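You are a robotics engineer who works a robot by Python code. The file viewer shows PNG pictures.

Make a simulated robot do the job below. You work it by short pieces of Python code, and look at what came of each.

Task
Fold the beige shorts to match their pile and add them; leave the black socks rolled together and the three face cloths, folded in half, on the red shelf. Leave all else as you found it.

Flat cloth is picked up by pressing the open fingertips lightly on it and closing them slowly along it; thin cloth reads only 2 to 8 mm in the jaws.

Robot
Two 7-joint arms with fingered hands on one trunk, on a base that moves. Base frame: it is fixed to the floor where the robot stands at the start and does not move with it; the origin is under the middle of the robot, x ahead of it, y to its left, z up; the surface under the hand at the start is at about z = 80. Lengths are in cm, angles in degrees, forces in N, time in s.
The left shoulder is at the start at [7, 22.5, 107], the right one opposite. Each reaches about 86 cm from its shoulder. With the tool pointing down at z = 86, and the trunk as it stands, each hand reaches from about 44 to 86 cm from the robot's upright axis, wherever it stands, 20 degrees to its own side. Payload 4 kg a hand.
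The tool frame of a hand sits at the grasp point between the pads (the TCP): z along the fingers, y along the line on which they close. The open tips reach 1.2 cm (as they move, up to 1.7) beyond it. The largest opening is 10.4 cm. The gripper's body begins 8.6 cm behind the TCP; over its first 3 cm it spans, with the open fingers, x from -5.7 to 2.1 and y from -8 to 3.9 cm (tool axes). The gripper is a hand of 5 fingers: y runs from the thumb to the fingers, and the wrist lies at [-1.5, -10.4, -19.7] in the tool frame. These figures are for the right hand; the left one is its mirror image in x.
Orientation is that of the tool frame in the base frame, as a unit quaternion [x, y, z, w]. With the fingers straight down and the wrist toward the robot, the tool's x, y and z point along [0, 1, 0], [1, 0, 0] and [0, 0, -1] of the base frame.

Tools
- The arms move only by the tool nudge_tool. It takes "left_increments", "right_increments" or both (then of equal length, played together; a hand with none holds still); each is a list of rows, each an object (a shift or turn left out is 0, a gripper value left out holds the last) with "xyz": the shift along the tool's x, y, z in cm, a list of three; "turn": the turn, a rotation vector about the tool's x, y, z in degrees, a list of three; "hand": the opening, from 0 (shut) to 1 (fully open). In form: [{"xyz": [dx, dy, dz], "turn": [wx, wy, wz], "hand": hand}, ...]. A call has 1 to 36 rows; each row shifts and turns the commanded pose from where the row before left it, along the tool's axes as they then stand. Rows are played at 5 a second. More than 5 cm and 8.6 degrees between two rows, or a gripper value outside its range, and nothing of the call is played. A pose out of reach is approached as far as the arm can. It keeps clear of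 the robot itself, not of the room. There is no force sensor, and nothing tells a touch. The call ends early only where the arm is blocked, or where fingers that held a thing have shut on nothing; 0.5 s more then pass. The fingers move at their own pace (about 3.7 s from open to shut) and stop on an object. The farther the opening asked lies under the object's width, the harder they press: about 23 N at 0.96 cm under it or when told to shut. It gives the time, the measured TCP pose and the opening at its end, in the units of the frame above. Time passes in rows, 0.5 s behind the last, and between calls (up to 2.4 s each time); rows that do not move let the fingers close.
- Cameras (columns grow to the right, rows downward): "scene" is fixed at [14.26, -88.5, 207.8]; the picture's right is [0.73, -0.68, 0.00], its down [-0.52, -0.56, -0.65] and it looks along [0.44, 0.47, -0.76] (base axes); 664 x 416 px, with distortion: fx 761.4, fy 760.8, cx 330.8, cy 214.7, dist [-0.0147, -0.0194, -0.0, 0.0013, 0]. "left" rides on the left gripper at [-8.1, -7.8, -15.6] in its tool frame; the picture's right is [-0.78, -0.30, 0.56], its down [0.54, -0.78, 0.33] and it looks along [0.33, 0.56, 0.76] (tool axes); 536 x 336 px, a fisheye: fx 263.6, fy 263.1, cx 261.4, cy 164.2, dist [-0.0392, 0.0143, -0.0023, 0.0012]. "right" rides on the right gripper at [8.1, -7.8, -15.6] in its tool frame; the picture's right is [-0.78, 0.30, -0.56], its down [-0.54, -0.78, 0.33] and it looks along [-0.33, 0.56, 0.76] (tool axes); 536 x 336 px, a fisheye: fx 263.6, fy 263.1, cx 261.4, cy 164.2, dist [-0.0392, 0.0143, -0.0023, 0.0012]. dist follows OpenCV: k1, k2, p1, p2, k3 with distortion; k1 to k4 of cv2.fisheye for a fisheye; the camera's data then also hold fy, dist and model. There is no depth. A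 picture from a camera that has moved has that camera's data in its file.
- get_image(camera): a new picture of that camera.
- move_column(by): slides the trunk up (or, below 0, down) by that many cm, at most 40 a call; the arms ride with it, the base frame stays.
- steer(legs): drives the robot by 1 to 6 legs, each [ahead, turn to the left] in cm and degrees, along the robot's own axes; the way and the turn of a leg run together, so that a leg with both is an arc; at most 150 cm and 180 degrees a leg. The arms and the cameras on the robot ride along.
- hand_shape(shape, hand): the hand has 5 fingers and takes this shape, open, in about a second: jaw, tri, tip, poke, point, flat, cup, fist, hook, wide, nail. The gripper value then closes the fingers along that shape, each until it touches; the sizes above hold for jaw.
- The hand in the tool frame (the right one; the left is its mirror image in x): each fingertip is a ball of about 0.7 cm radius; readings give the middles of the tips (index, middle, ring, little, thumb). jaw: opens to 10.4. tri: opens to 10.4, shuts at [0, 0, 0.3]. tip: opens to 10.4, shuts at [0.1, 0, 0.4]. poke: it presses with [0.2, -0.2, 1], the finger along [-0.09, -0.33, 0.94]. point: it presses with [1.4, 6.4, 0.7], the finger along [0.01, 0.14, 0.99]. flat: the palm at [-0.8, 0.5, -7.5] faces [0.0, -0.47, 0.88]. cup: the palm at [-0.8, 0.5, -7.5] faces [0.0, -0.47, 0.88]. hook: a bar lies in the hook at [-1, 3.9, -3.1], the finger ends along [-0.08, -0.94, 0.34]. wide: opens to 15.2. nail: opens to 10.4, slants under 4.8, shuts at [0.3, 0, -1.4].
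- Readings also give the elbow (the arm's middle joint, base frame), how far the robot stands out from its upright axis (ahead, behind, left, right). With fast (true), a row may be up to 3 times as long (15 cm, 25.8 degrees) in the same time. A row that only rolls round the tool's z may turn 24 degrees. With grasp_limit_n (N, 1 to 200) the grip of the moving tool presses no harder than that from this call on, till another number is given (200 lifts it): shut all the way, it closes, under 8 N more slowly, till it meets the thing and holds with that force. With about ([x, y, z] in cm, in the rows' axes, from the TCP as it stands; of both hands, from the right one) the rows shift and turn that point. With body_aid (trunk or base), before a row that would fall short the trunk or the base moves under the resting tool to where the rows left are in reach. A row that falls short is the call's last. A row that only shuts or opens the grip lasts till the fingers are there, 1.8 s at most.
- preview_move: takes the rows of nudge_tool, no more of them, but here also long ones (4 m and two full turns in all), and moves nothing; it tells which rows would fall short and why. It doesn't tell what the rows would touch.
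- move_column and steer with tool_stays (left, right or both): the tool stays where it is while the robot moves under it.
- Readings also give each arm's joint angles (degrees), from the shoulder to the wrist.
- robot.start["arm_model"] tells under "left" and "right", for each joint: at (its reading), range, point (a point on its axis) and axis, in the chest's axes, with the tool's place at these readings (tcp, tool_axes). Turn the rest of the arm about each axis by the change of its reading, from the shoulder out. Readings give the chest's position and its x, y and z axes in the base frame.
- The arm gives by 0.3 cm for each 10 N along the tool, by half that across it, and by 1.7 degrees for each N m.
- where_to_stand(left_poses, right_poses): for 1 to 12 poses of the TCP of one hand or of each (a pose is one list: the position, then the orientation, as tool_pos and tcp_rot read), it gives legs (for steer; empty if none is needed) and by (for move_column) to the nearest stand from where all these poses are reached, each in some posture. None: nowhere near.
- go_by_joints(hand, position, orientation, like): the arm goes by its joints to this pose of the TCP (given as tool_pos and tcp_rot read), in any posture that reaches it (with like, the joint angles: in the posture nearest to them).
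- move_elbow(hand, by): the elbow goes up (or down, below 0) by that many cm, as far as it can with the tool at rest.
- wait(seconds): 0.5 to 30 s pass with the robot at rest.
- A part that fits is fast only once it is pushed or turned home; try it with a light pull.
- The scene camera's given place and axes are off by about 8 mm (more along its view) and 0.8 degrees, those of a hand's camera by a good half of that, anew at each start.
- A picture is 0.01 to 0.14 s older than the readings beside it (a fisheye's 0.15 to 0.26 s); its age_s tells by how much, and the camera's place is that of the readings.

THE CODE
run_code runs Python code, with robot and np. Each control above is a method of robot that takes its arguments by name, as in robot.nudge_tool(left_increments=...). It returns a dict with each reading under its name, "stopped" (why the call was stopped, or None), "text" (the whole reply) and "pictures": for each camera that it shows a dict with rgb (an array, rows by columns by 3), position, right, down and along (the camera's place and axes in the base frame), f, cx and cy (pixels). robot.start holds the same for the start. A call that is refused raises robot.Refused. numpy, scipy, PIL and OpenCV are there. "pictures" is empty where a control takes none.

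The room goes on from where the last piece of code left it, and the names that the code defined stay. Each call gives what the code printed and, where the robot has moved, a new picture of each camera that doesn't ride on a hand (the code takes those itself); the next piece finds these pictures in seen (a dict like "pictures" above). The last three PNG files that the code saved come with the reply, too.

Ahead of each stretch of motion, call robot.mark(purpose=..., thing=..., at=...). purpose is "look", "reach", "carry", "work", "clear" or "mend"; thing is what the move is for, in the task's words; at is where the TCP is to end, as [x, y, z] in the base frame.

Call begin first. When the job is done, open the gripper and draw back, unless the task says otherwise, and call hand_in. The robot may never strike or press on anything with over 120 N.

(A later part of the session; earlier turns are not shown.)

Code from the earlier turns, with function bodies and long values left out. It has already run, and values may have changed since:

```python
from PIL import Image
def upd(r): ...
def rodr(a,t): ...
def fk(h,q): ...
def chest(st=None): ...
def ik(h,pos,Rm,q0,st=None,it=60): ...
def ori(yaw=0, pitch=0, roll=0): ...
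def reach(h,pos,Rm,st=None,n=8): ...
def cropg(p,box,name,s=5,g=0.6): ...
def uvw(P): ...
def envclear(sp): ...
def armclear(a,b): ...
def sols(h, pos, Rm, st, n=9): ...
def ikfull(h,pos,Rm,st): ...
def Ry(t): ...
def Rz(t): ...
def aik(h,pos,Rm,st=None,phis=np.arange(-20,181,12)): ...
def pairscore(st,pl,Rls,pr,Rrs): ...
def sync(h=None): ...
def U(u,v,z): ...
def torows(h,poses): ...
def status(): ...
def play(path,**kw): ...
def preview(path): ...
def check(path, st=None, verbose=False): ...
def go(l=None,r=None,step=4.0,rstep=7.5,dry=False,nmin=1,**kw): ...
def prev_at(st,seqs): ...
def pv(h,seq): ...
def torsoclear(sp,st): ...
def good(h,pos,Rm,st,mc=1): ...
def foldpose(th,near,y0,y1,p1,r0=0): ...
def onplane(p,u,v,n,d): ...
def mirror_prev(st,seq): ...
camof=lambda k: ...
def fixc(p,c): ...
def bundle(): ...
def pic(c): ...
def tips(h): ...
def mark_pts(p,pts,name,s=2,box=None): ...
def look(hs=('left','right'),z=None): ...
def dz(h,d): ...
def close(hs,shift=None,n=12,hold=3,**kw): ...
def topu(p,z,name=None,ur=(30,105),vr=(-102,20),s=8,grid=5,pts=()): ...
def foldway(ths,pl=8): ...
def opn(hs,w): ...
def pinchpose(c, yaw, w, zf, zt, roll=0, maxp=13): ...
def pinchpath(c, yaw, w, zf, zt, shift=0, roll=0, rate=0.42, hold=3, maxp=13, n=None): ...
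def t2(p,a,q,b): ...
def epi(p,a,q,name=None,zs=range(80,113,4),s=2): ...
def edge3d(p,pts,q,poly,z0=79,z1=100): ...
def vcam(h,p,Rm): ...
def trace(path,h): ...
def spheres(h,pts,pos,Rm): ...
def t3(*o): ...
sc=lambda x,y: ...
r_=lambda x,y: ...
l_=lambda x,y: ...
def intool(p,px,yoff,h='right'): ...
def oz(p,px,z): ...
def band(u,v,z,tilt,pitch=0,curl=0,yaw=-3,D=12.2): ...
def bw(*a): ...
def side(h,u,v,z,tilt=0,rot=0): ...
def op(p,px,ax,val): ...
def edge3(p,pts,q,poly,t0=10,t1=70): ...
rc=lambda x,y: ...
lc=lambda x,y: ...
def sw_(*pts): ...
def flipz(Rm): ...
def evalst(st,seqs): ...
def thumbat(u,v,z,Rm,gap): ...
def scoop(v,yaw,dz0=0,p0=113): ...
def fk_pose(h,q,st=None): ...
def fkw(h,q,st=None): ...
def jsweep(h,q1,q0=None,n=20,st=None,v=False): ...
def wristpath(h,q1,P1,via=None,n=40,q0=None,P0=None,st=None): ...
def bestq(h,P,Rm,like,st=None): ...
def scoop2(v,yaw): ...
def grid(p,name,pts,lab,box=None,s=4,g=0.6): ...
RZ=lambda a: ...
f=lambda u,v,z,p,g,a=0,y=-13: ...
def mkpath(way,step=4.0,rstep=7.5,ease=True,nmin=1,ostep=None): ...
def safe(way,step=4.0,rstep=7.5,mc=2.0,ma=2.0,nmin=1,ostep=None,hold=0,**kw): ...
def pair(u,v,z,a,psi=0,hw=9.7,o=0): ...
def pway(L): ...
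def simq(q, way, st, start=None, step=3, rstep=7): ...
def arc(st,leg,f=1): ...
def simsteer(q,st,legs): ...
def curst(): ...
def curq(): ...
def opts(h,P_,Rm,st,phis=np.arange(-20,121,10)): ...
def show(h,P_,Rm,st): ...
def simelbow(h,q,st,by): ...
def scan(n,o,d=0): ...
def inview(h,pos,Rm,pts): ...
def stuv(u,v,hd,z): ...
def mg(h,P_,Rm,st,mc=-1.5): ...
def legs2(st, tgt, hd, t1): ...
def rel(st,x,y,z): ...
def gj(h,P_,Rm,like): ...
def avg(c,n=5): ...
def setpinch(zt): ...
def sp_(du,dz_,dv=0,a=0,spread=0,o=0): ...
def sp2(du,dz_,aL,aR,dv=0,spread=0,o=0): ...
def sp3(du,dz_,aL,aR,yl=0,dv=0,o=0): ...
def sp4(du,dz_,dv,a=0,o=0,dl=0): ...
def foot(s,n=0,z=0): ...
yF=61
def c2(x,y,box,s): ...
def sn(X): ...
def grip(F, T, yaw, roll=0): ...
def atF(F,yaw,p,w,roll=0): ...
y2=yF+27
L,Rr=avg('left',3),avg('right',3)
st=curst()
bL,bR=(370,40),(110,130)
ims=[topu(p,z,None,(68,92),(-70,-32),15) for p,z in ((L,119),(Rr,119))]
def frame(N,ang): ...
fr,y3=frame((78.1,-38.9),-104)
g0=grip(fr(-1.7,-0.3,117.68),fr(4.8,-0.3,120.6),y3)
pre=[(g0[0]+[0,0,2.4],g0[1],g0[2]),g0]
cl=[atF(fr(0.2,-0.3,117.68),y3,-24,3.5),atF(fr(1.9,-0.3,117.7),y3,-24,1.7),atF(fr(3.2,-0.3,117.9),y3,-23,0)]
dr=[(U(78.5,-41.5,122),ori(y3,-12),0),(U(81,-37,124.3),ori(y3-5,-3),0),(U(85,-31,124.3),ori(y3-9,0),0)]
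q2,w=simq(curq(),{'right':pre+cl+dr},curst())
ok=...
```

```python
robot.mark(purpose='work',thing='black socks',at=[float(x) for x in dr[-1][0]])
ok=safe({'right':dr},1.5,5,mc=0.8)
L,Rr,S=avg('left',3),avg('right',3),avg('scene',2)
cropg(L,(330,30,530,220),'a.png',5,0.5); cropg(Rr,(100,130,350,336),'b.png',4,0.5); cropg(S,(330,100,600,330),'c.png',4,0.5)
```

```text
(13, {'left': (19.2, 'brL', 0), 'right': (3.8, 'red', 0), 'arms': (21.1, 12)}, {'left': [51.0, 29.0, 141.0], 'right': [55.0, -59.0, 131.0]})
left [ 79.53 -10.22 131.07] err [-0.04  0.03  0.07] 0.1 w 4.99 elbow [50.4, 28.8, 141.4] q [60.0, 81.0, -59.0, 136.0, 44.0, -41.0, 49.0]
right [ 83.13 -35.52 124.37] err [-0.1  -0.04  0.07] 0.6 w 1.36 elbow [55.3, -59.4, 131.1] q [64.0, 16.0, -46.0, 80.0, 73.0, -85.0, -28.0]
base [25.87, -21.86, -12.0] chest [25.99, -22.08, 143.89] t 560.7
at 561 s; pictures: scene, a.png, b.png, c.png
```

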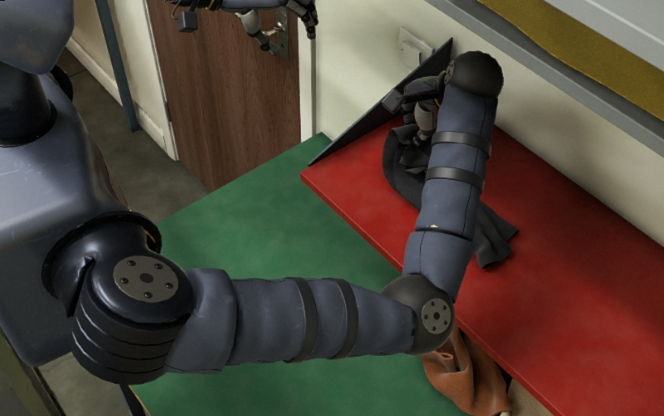

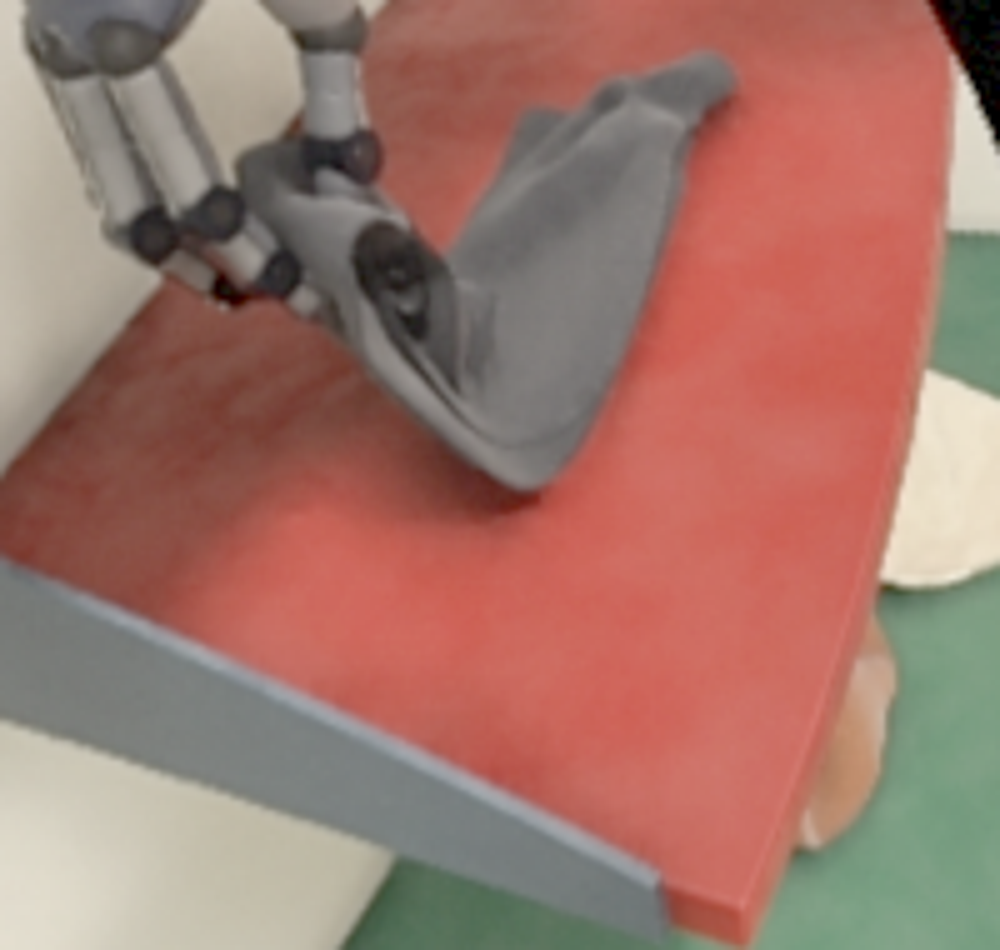

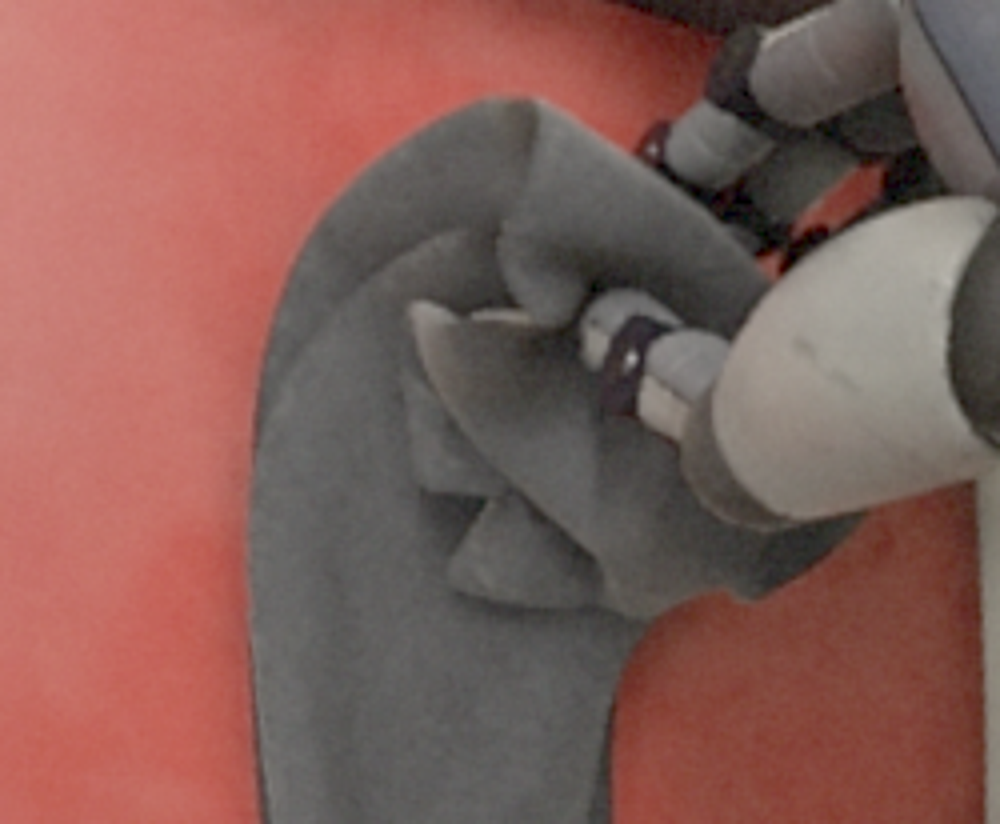

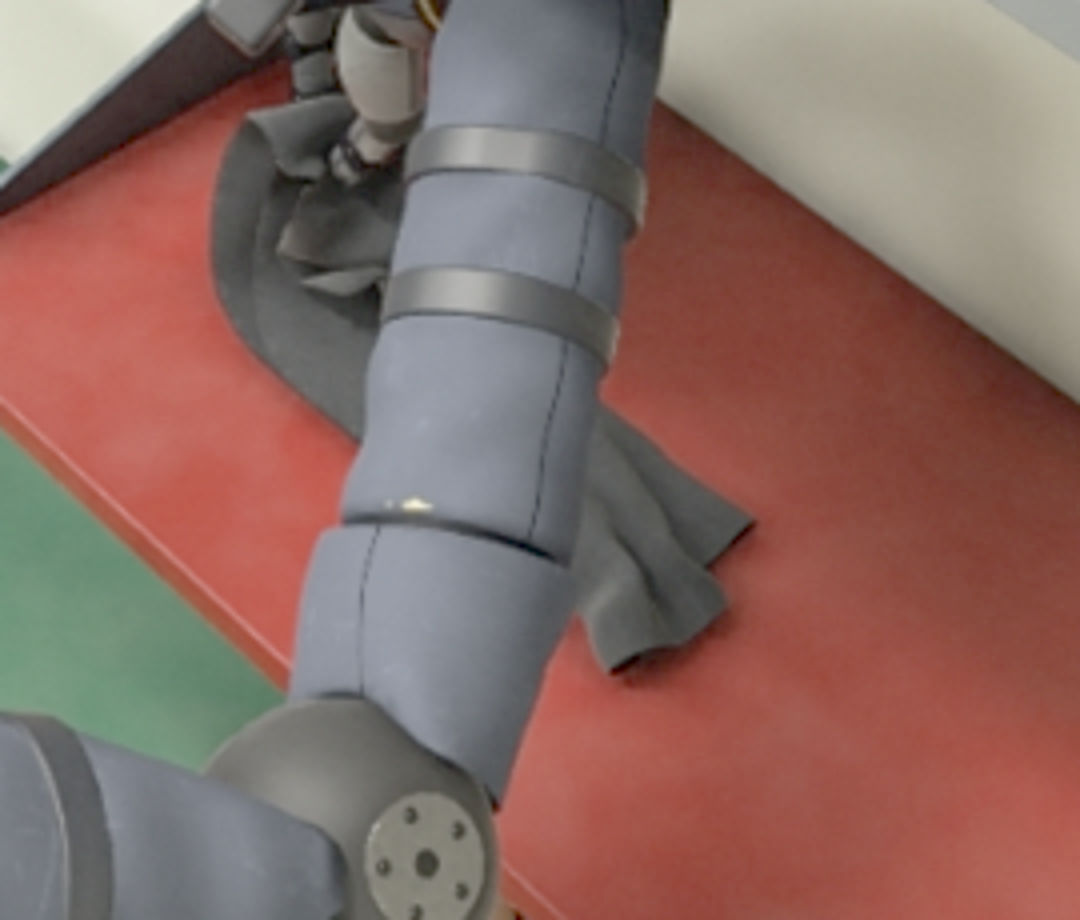

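```python
ims=[topu(p,117.6,None,(72,96),(-58,-24),12) for p in (L,Rr,S)]
Image.fromarray((255*(np.hstack(ims)/255.)**0.5).astype(np.uint8)).save('a.png')
for seq in [[(U(84.7,-34.5,124.6),ori(72,14),0),(U(84.2,-38,123.6),ori(80,30),0),(U(84,-39.5,121.6),ori(85,38),0)]]:
    q2,w=simq(curq(),{'right':seq},curst()); print(w,q2['right'].round())
```

```text
{'left': (19.3, 'torso', 0), 'left_lim': (8, 0), 'right': (4.9, 'red', 7), 'right_lim': (23, 7), 'arms': (21.8, 0)} [ 52.  21. -25.  57. 108. -92. -79.]
at 561 s; pictures: a.png
```

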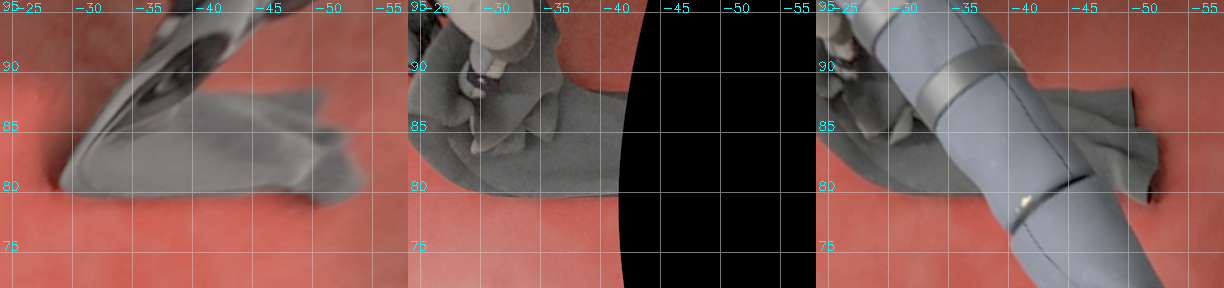

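```python
seq=[(U(84.7,-34.5,124.8),ori(72,14),0),(U(84.2,-38,123.9),ori(80,30),0),(U(84,-39.8,121.6),ori(86,40),0)]
robot.mark(purpose='work',thing='black socks',at=[float(x) for x in seq[-1][0]])
ok=safe({'right':seq},1.2,5,mc=0.8)
L,Rr,S=avg('left',3),avg('right',3),avg('scene',2)
cropg(L,(330,30,530,220),'a.png',5,0.5); cropg(Rr,(100,130,350,336),'b.png',4,0.5); cropg(S,(330,100,600,330),'c.png',4,0.5)
```

```text
(11, {'left': (19.2, 'brL', 0), 'right': (4.6, 'red', 10), 'arms': (21.6, 0)}, {'left': [50.0, 29.0, 141.0], 'right': [51.0, -61.0, 126.0]})
left [ 79.52 -10.22 131.07] err [-0.05  0.03  0.07] 0.1 w 4.99 elbow [50.4, 28.8, 141.4] q [60.0, 81.0, -59.0, 136.0, 44.0, -41.0, 49.0]
right [ 81.63 -44.19 121.73] err [-0.13  0.02  0.13] 0.5 w 1.29 elbow [51.1, -61.1, 125.9] q [52.0, 20.0, -24.0, 56.0, 108.0, -94.0, -79.0]
base [25.87, -21.86, -12.0] chest [25.98, -22.08, 143.89] t 563.4
at 564 s; pictures: scene, a.png, b.png, c.png
```

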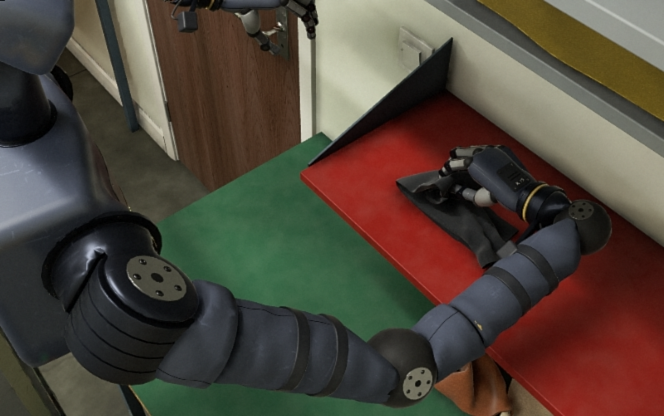

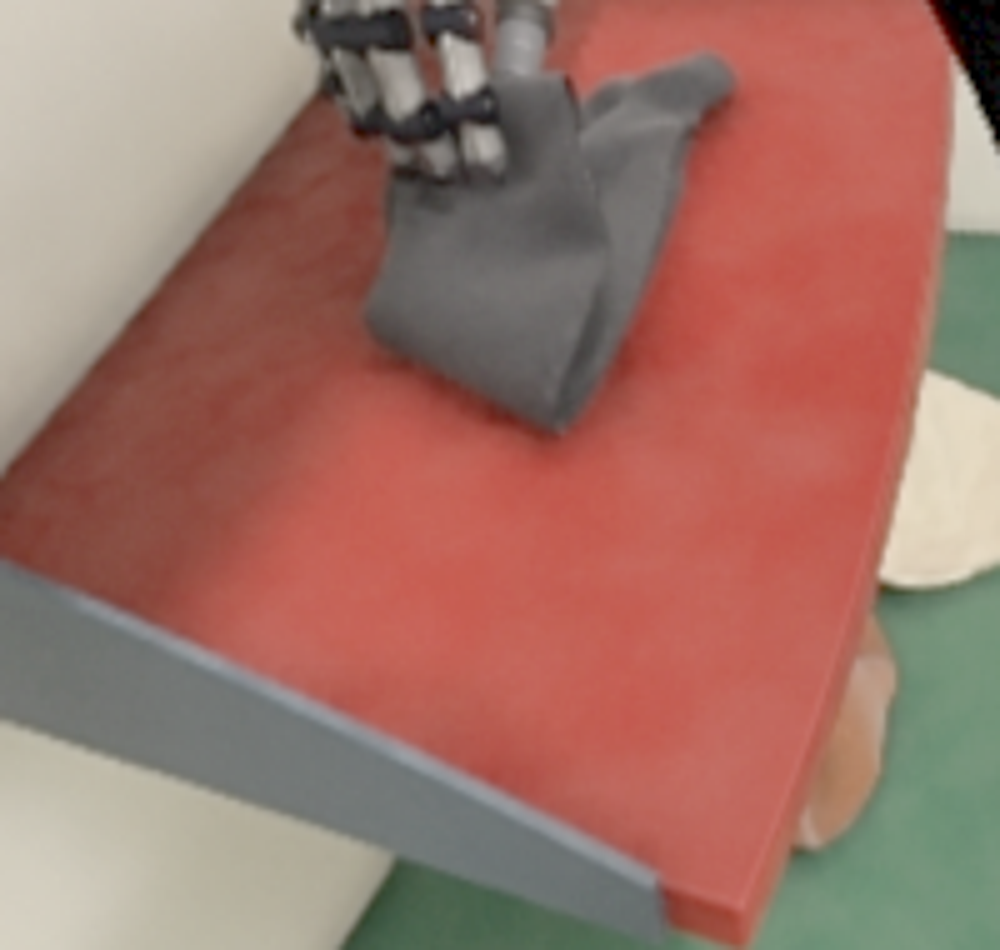

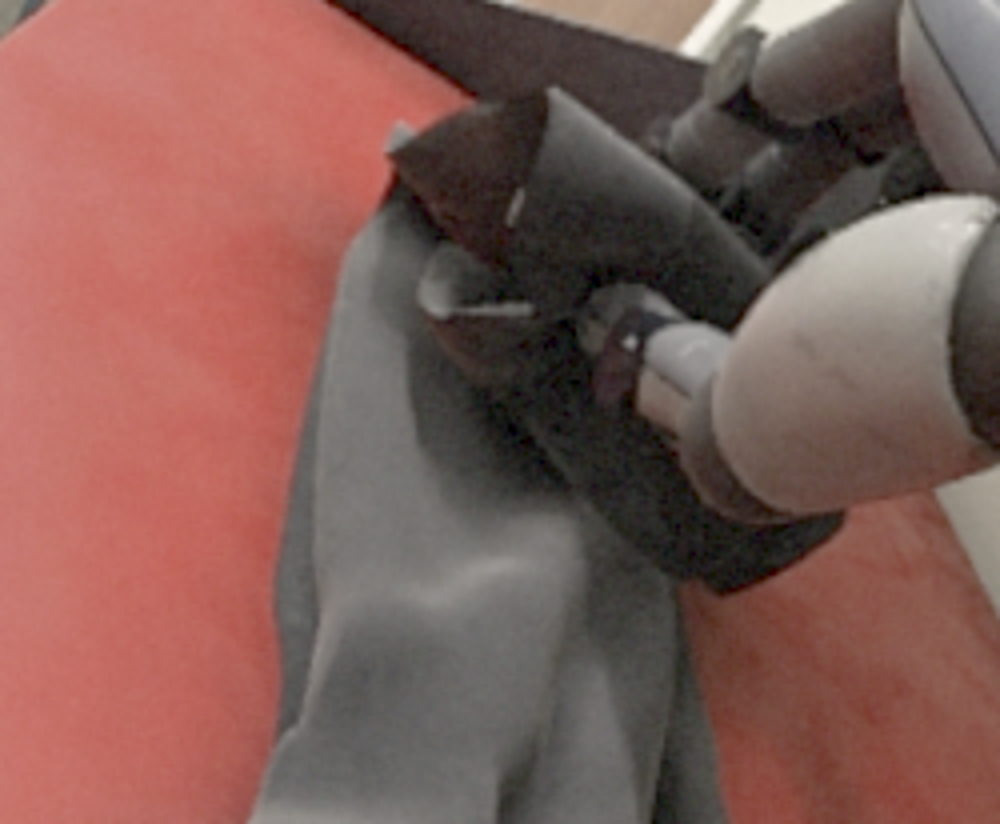

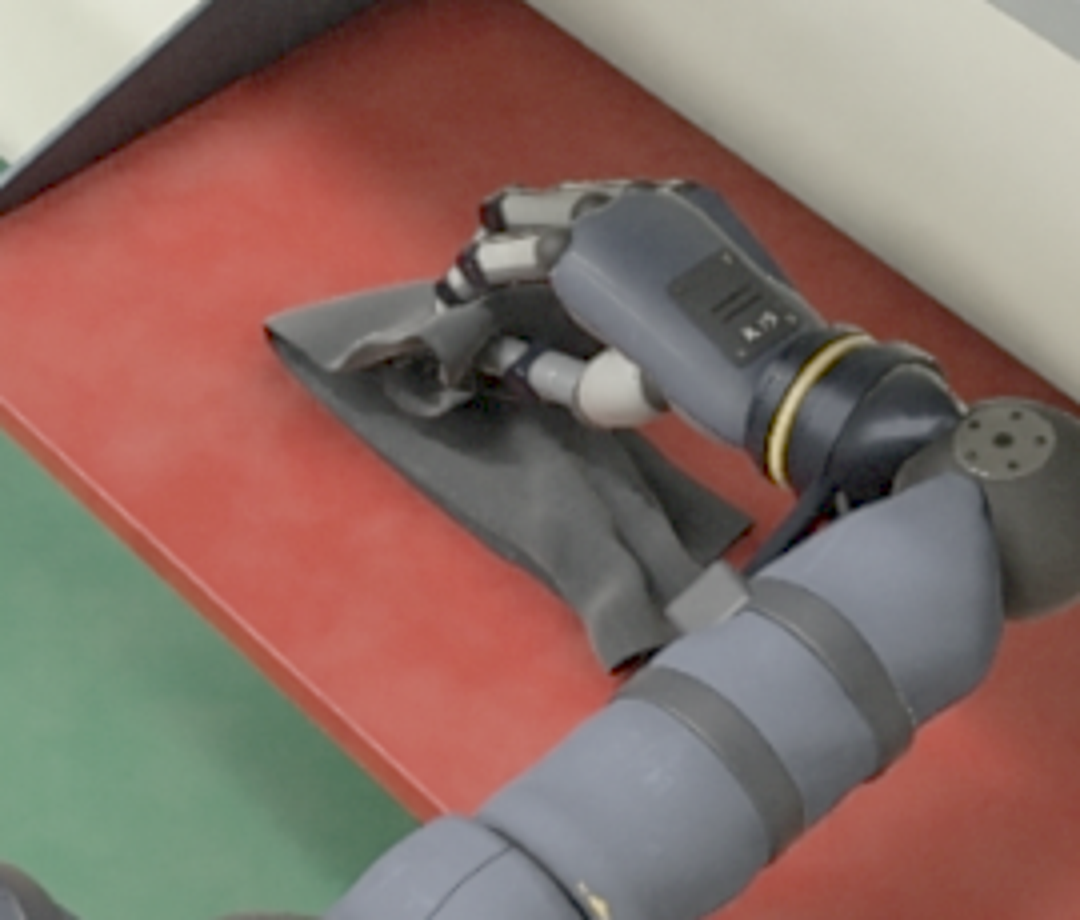

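```python
y4=86
ok=safe({'right':[(U(84,-40.3,120.7),ori(y4,36),0),(U(84,-41.1,121.1),ori(y4,34),2.6),(U(84,-42.3,123.2),ori(y4,28),3.8),(U(84,-40,126.8),ori(y4-4,8),5.4),(U(84,-37,126.2),ori(y4-10,-10),6.5)]},1.6,6,mc=1.5,ostep=0.5)
L,Rr,S=avg('left',3),avg('right',3),avg('scene',2)
cropg(L,(330,30,530,220),'a.png',5,0.5); cropg(Rr,(100,130,350,336),'b.png',4,0.5)
ims=[topu(p,119,None,(72,96),(-58,-24),12) for p in (L,Rr,S)]
Image.fromarray((255*(np.hstack(ims)/255.)**0.5).astype(np.uint8)).save('c.png')
```

```text
(17, {'left': (19.2, 'brL', 0), 'right': (4.2, 'red', 1), 'arms': (24.9, 16)}, {'left': [50.0, 29.0, 141.0], 'right': [56.0, -60.0, 135.0]})
left [ 79.52 -10.23 131.07] err [-0.05  0.02  0.07] 0.1 w 4.99 elbow [50.4, 28.8, 141.4] q [60.0, 81.0, -59.0, 136.0, 44.0, -41.0, 49.0]
right [ 81.83 -41.42 126.27] err [-0.08 -0.    0.07] 0.2 w 6.55 elbow [56.2, -60.6, 134.6] q [71.0, 18.0, -48.0, 74.0, 79.0, -97.0, -41.0]
base [25.87, -21.86, -12.0] chest [25.99, -22.09, 143.86] t 567.7
at 568 s; pictures: scene, a.png, b.png, c.png
```

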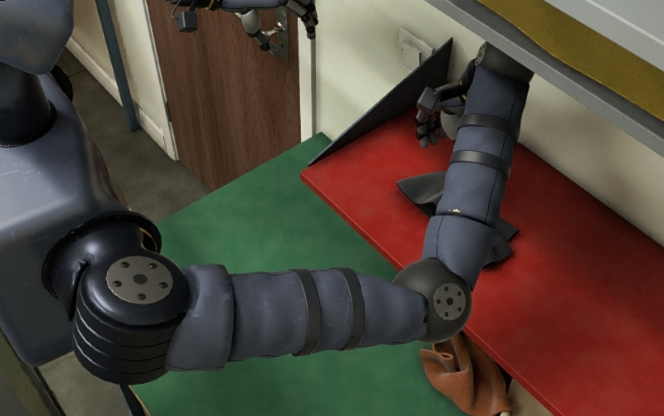

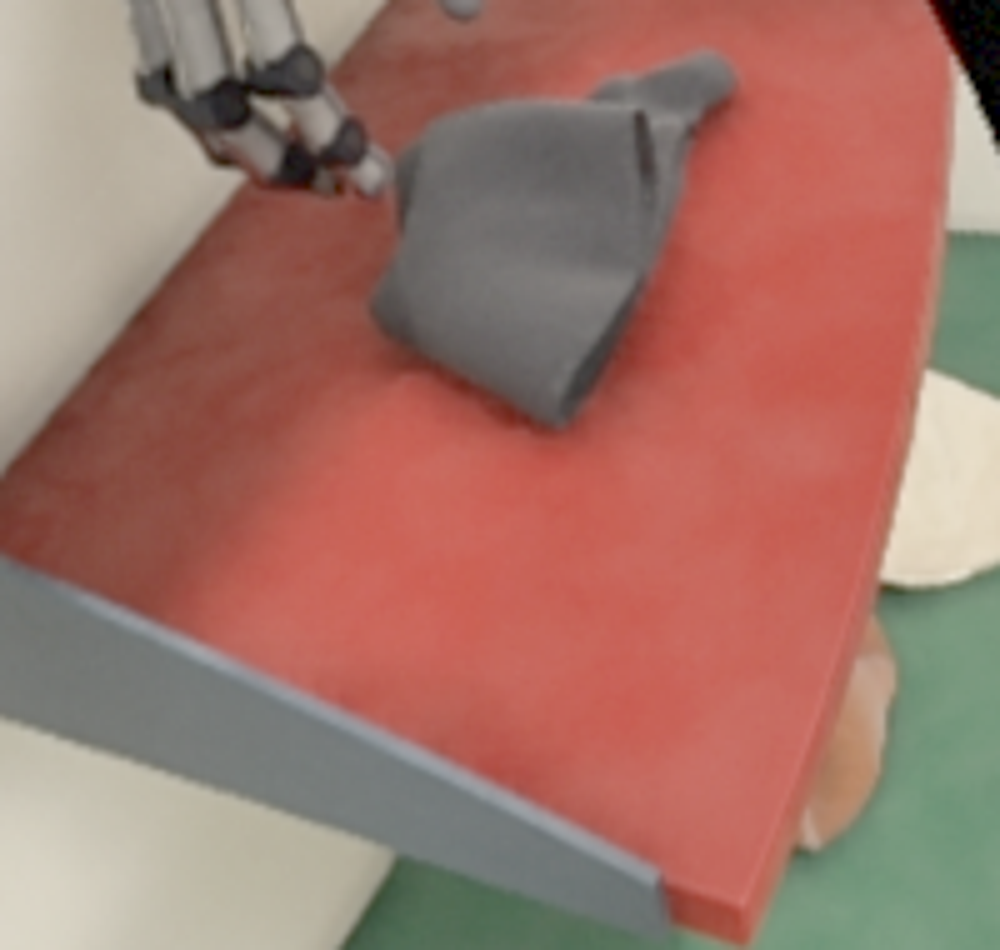

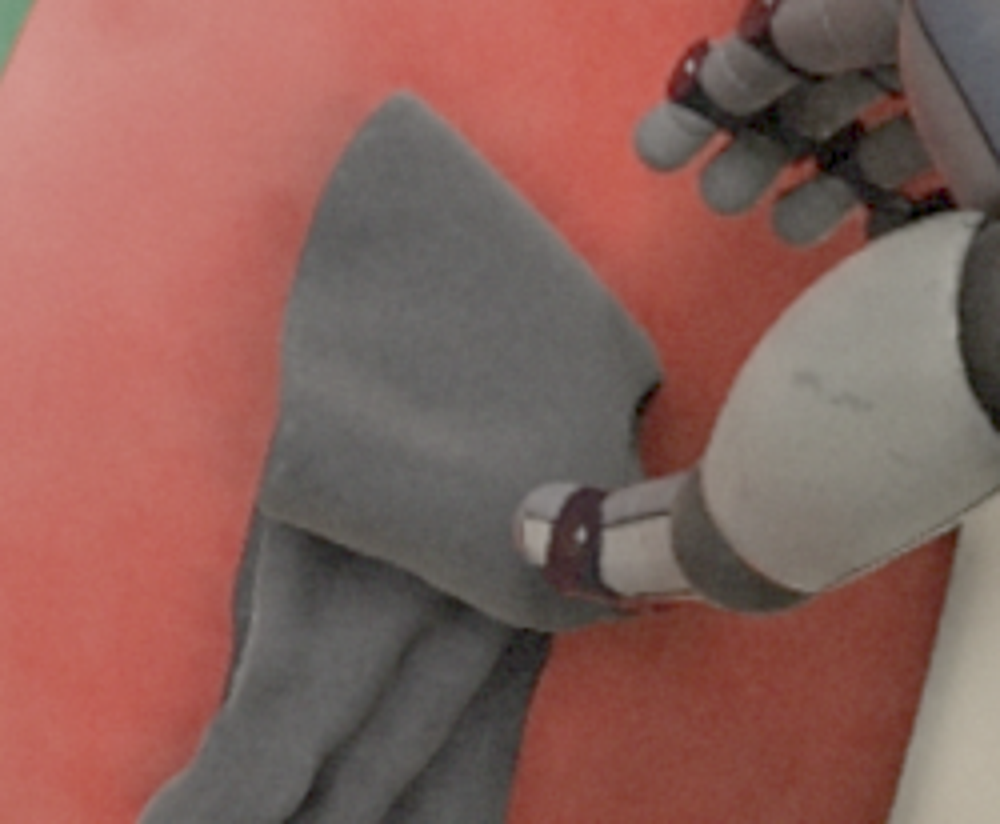

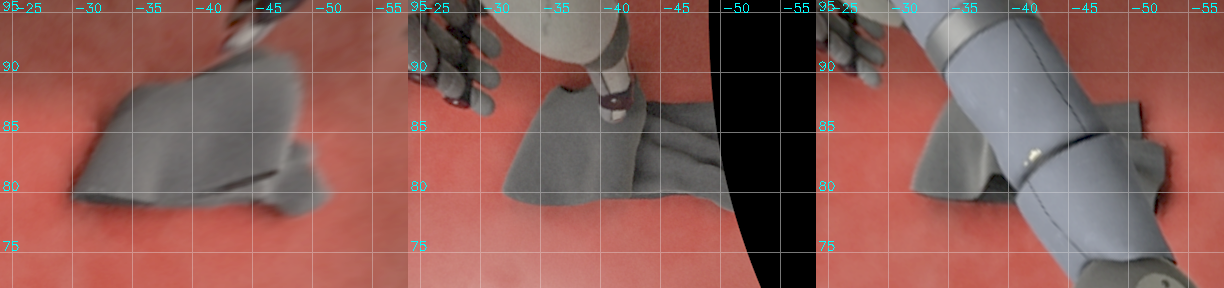

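```python
bL,bR=(330,30),(100,130)
for n,a,b in [('nose near',(565,410),(400,95)),('nose far',(375,305),(660,378)),('lead near',(640,112),(258,508))]:
    X,e=t2(L,c2(*a,bL,5),Rr,c2(*b,bR,4)); print(n,X,e)
fr,y5=frame((84.3,-33.9),-106)
g0=grip(fr(-1.8,-0.4,117.68),fr(5.2,-0.4,120.6),y5); print(g0[2],y5)
pre=[(g0[0]+[0,0,2.6],g0[1],g0[2]),g0]
cl=[atF(fr(0.3,-0.4,117.68),y5,-23,3.8),atF(fr(2.2,-0.4,117.7),y5,-24,1.9),atF(fr(3.7,-0.4,117.9),y5,-23,0)]
fl=[(U(83.2,-38.6,122.3),ori(y5+2,-8),0),(U(83.4,-41.5,125.2),ori(y5+8,12),0),(U(83.6,-45.5,125),ori(y5+14,28),0),(U(83.7,-47.5,122.5),ori(y5+17,38),0)]
q2,w=simq(curq(),{'right':pre+cl+fl},curst()); print(w,q2['right'].round())
robot.mark(purpose='reach',thing='black socks',at=[float(x) for x in cl[-1][0]])
ok=safe({'right':pre},1.3,5,mc=0.8,ostep=0.5); print([uvw(t).round(1).tolist() for t in tips('right')])
cropg(avg('left',2),(350,40,510,180),'a.png',5,0.5)
if ok:
    ok=safe({'right':cl},0.6,4,mc=0.5,ostep=0.45,hold=2); print([uvw(t).round(1).tolist() for t in tips('right')])
    cropg(avg('left',2),(350,40,510,180),'b.png',5,0.5); cropg(avg('right',3),(130,130,350,330),'c.png',4,0.5)
```

```text
nose near [ 80.2 -31.7 118.1] 0.06
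nose far [ 89.3 -36.4 118.3] 0.06
lead near [ 79.4 -42.1 121.5] 0.2
6.084616008737682 70.95
{'left': (19.3, 'torso', 0), 'left_lim': (8, 0), 'right': (3.2, 'red', 3), 'right_lim': (11, 13), 'arms': (23.6, 1)} [  60.   24.  -26.   41.  111. -104.  -88.]
(7, {'left': (19.2, 'brL', 0), 'right': (4.1, 'red', 6), 'arms': (23.3, 3)}, {'left': [50.0, 29.0, 141.0], 'right': [57.0, -58.0, 133.0]})
left [ 79.52 -10.22 131.08] err [-0.05  0.03  0.08] 0.1 w 4.99 elbow [50.4, 28.8, 141.4] q [60.0, 81.0, -59.0, 136.0, 44.0, -41.0, 49.0]
right [ 81.4  -39.64 119.48] err [-0.1   0.01  0.03] 0.2 w 6.32 elbow [56.7, -58.2, 132.9] q [68.0, 14.0, -56.0, 72.0, 69.0, -96.0, -34.0]
base [25.87, -21.86, -12.0] chest [25.98, -22.08, 143.86] t 569.4
[[83.8, -31.8, 117.7], [85.4, -32.3, 117.7], [87.0, -32.5, 118.0], [88.6, -32.4, 119.1], [82.3, -38.8, 120.6]]
(15, {'left': (19.2, 'brL', 0), 'right': (3.1, 'red', 12), 'arms': (23.8, 0)}, {'left': [50.0, 29.0, 141.0], 'right': [56.0, -60.0, 132.0]})
left [ 79.5  -10.19 131.08] err [-0.07  0.06  0.08] 0.1 w 4.99 elbow [50.4, 28.8, 141.4] q [60.0, 81.0, -59.0, 136.0, 44.0, -41.0, 49.0]
right [ 80.52 -42.14 118.68] err [-0.11  0.02  0.12] 0.5 w 0.66 elbow [55.8, -59.8, 132.5] q [67.0, 17.0, -56.0, 75.0, 69.0, -96.0, -35.0]
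base [25.87, -21.86, -12.0] chest [25.96, -22.05, 143.86] t 574.1
[[82.5, -36.8, 117.8], [84.0, -37.4, 118.0], [85.5, -38.0, 118.4], [87.0, -37.8, 119.5], [82.3, -38.4, 118.9]]
at 575 s; pictures: scene, a.png, b.png, c.png
```

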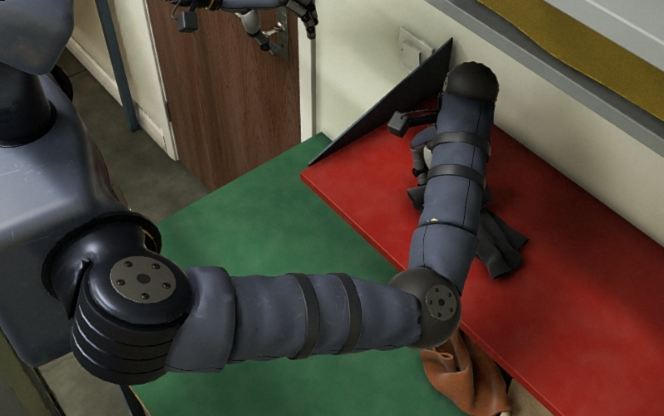

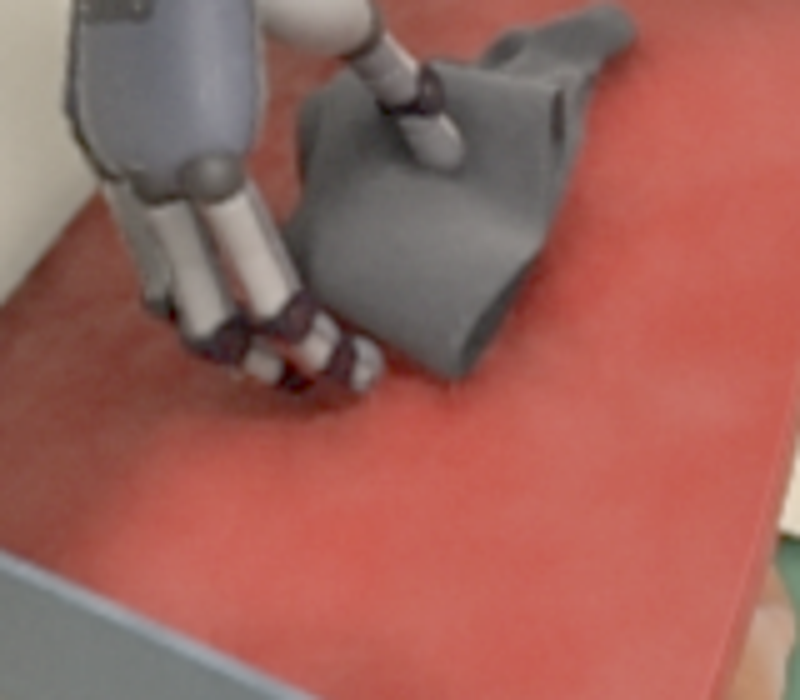

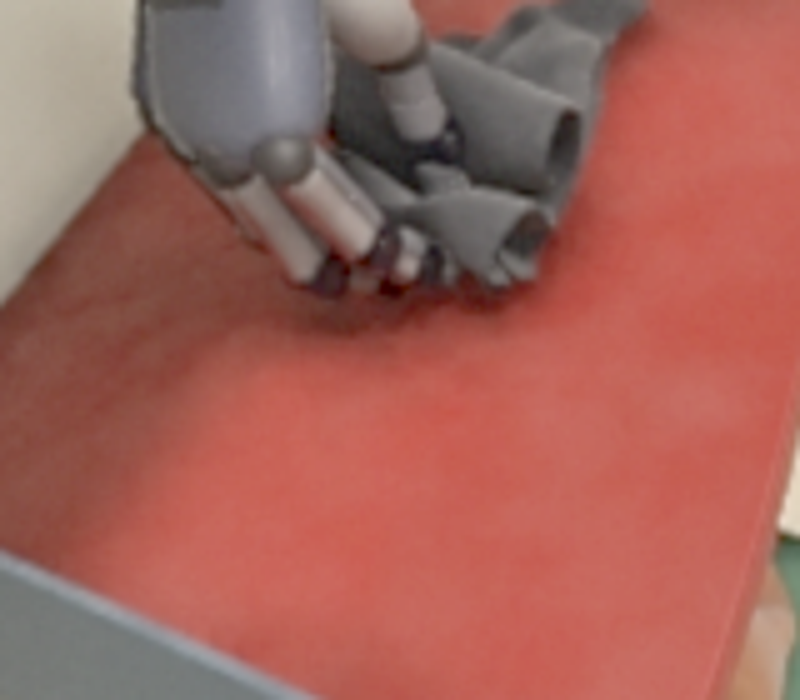

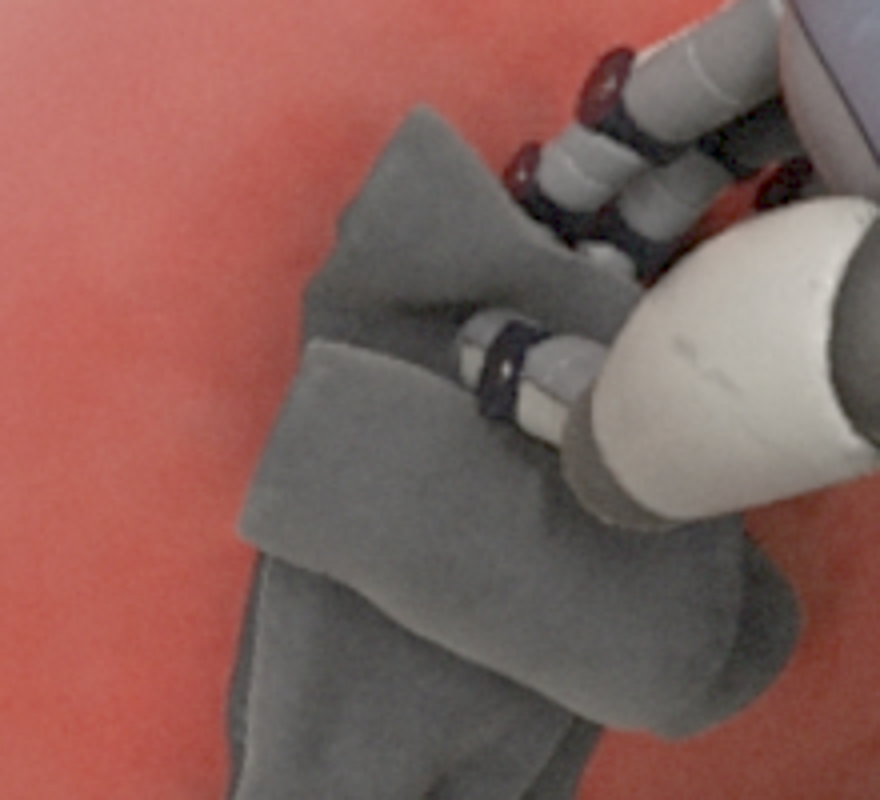

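```python
robot.mark(purpose='work',thing='black socks',at=[float(x) for x in U(83.7,-48.5,122.5)])
ok=safe({'right':[(U(83.0,-38.9,122.3),ori(y5+2,-8),0),(U(83.3,-42,125.2),ori(y5+7,12),0)]},1.2,5,mc=0.5)
cropg(avg('left',2),(350,20,510,160),'a.png',5,0.5)
if ok: ok=safe({'right':[(U(83.5,-46,125.2),ori(y5+12,28),0),(U(83.7,-48.5,123),ori(y5+15,38),0)]},1.2,5,mc=0.5)
cropg(avg('right',3),(100,130,350,336),'b.png',4,0.5); cropg(avg('scene',2),(380,150,600,330),'c.png',5,0.5)
```

```text
(9, {'left': (19.2, 'brL', 0), 'right': (3.7, 'red', 0), 'arms': (26.3, 0)}, {'left': [51.0, 29.0, 141.0], 'right': [51.0, -65.0, 130.0]})
left [ 79.53 -10.2  131.07] err [-0.04  0.05  0.07] 0.1 w 4.99 elbow [50.3, 28.8, 141.5] q [60.0, 81.0, -59.0, 136.0, 44.0, -41.0, 50.0]
right [ 80.86 -46.37 125.26] err [-0.09  0.    0.06] 0.2 w 0.51 elbow [51.1, -65.2, 130.4] q [60.0, 28.0, -35.0, 74.0, 94.0, -90.0, -56.0]
base [25.87, -21.86, -12.0] chest [25.99, -22.06, 144.04] t 577.2
(8, {'left': (19.2, 'brL', 0), 'right': (6.3, 'red', 7), 'arms': (32.4, 0)}, {'left': [51.0, 29.0, 141.0], 'right': [51.0, -64.0, 130.0]})
left [ 79.53 -10.2  131.07] err [-0.04  0.05  0.07] 0.1 w 4.99 elbow [50.3, 28.8, 141.5] q [60.0, 81.0, -59.0, 136.0, 44.0, -41.0, 50.0]
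right [ 80.86 -52.85 123.08] err [-0.14  0.03  0.08] 0.2 w 0.51 elbow [51.2, -64.3, 129.6] q [58.0, 26.0, -24.0, 45.0, 110.0, -102.0, -85.0]
base [25.87, -21.86, -12.0] chest [25.99, -22.07, 144.04] t 579.8
at 581 s; pictures: scene, a.png, b.png, c.png
```

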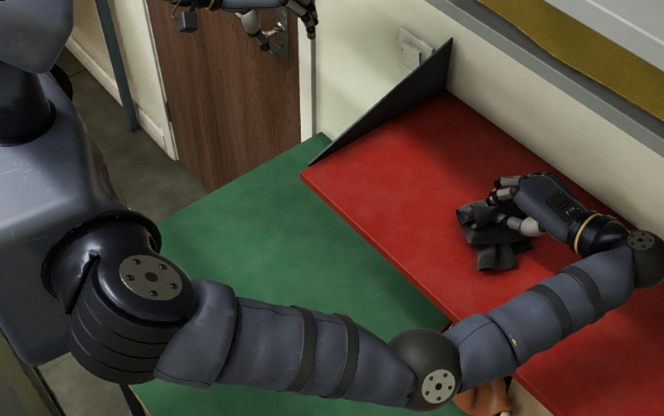

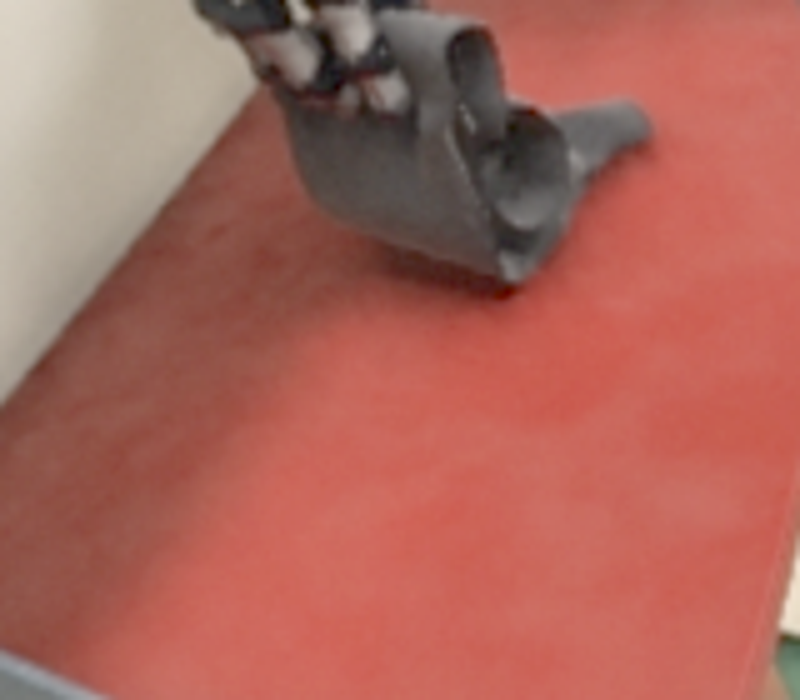

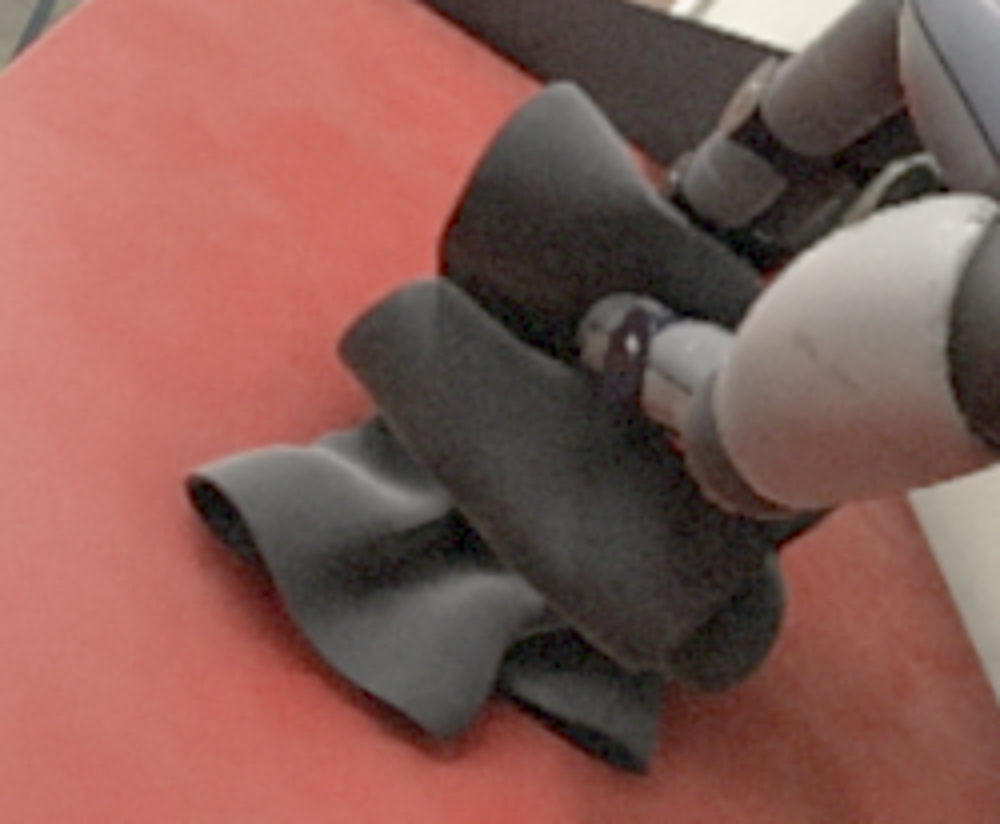

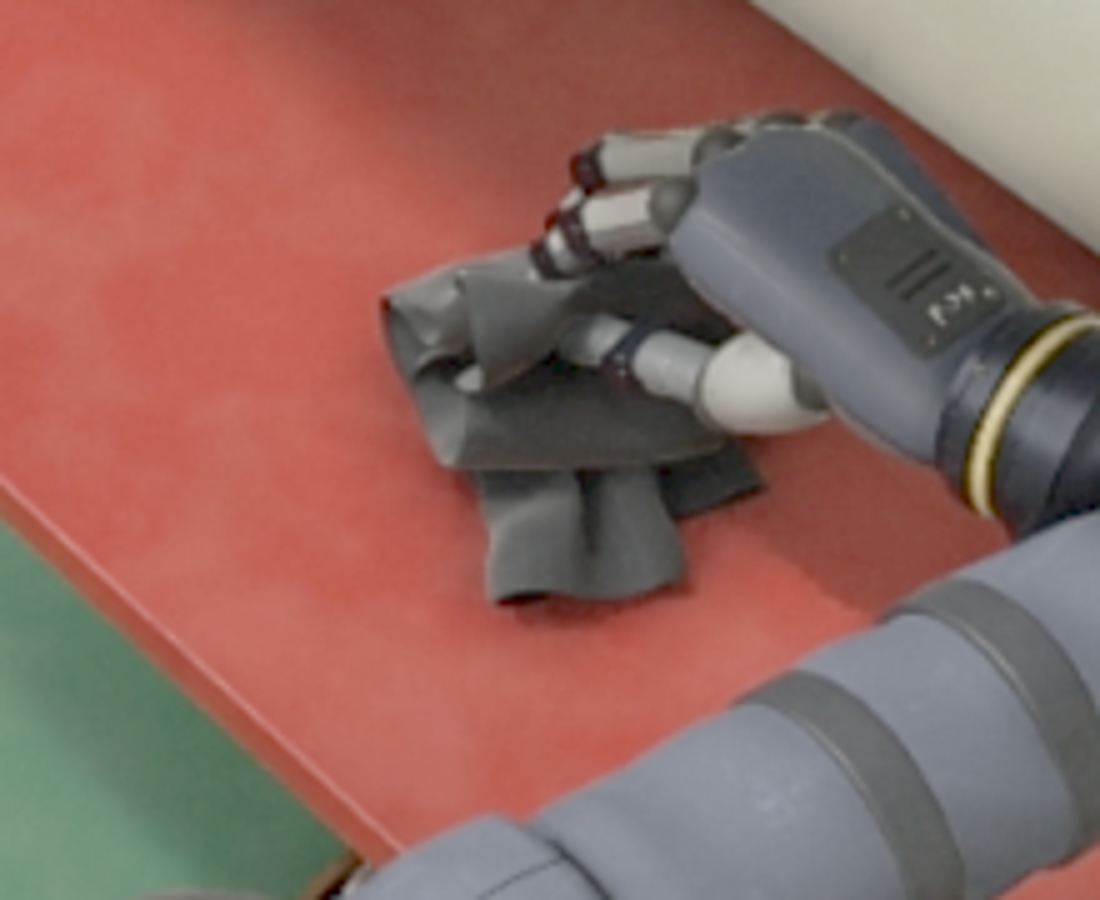

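```python
seq=[(U(82.9,-51.3,123.2),ori(78,42),0),(U(82,-53.6,122),ori(72,47),0)]
ok=safe({'right':seq},1.0,4,mc=1.0)
cropg(avg('left',2),(370,10,530,150),'a.png',5,0.5)
cropg(avg('right',3),(100,130,350,336),'b.png',4,0.5); cropg(avg('scene',2),(400,160,600,330),'c.png',5,0.5)
```

```text
(7, {'left': (19.2, 'brL', 0), 'right': (4.2, 'red', 6), 'arms': (40.4, 0)}, {'left': [50.0, 29.0, 141.0], 'right': [45.0, -67.0, 125.0]})
left [ 79.54 -10.2  131.07] err [-0.03  0.05  0.07] 0.2 w 4.99 elbow [50.3, 28.8, 141.5] q [60.0, 81.0, -59.0, 136.0, 44.0, -41.0, 49.0]
right [ 78.94 -57.89 122.14] err [-0.09 -0.    0.14] 0.3 w 0.51 elbow [45.0, -67.2, 125.5] q [45.0, 34.0, -15.0, 55.0, 119.0, -93.0, -83.0]
base [25.87, -21.86, -12.0] chest [26.0, -22.07, 143.94] t 582.5
at 582 s; pictures: scene, a.png, b.png, c.png
```

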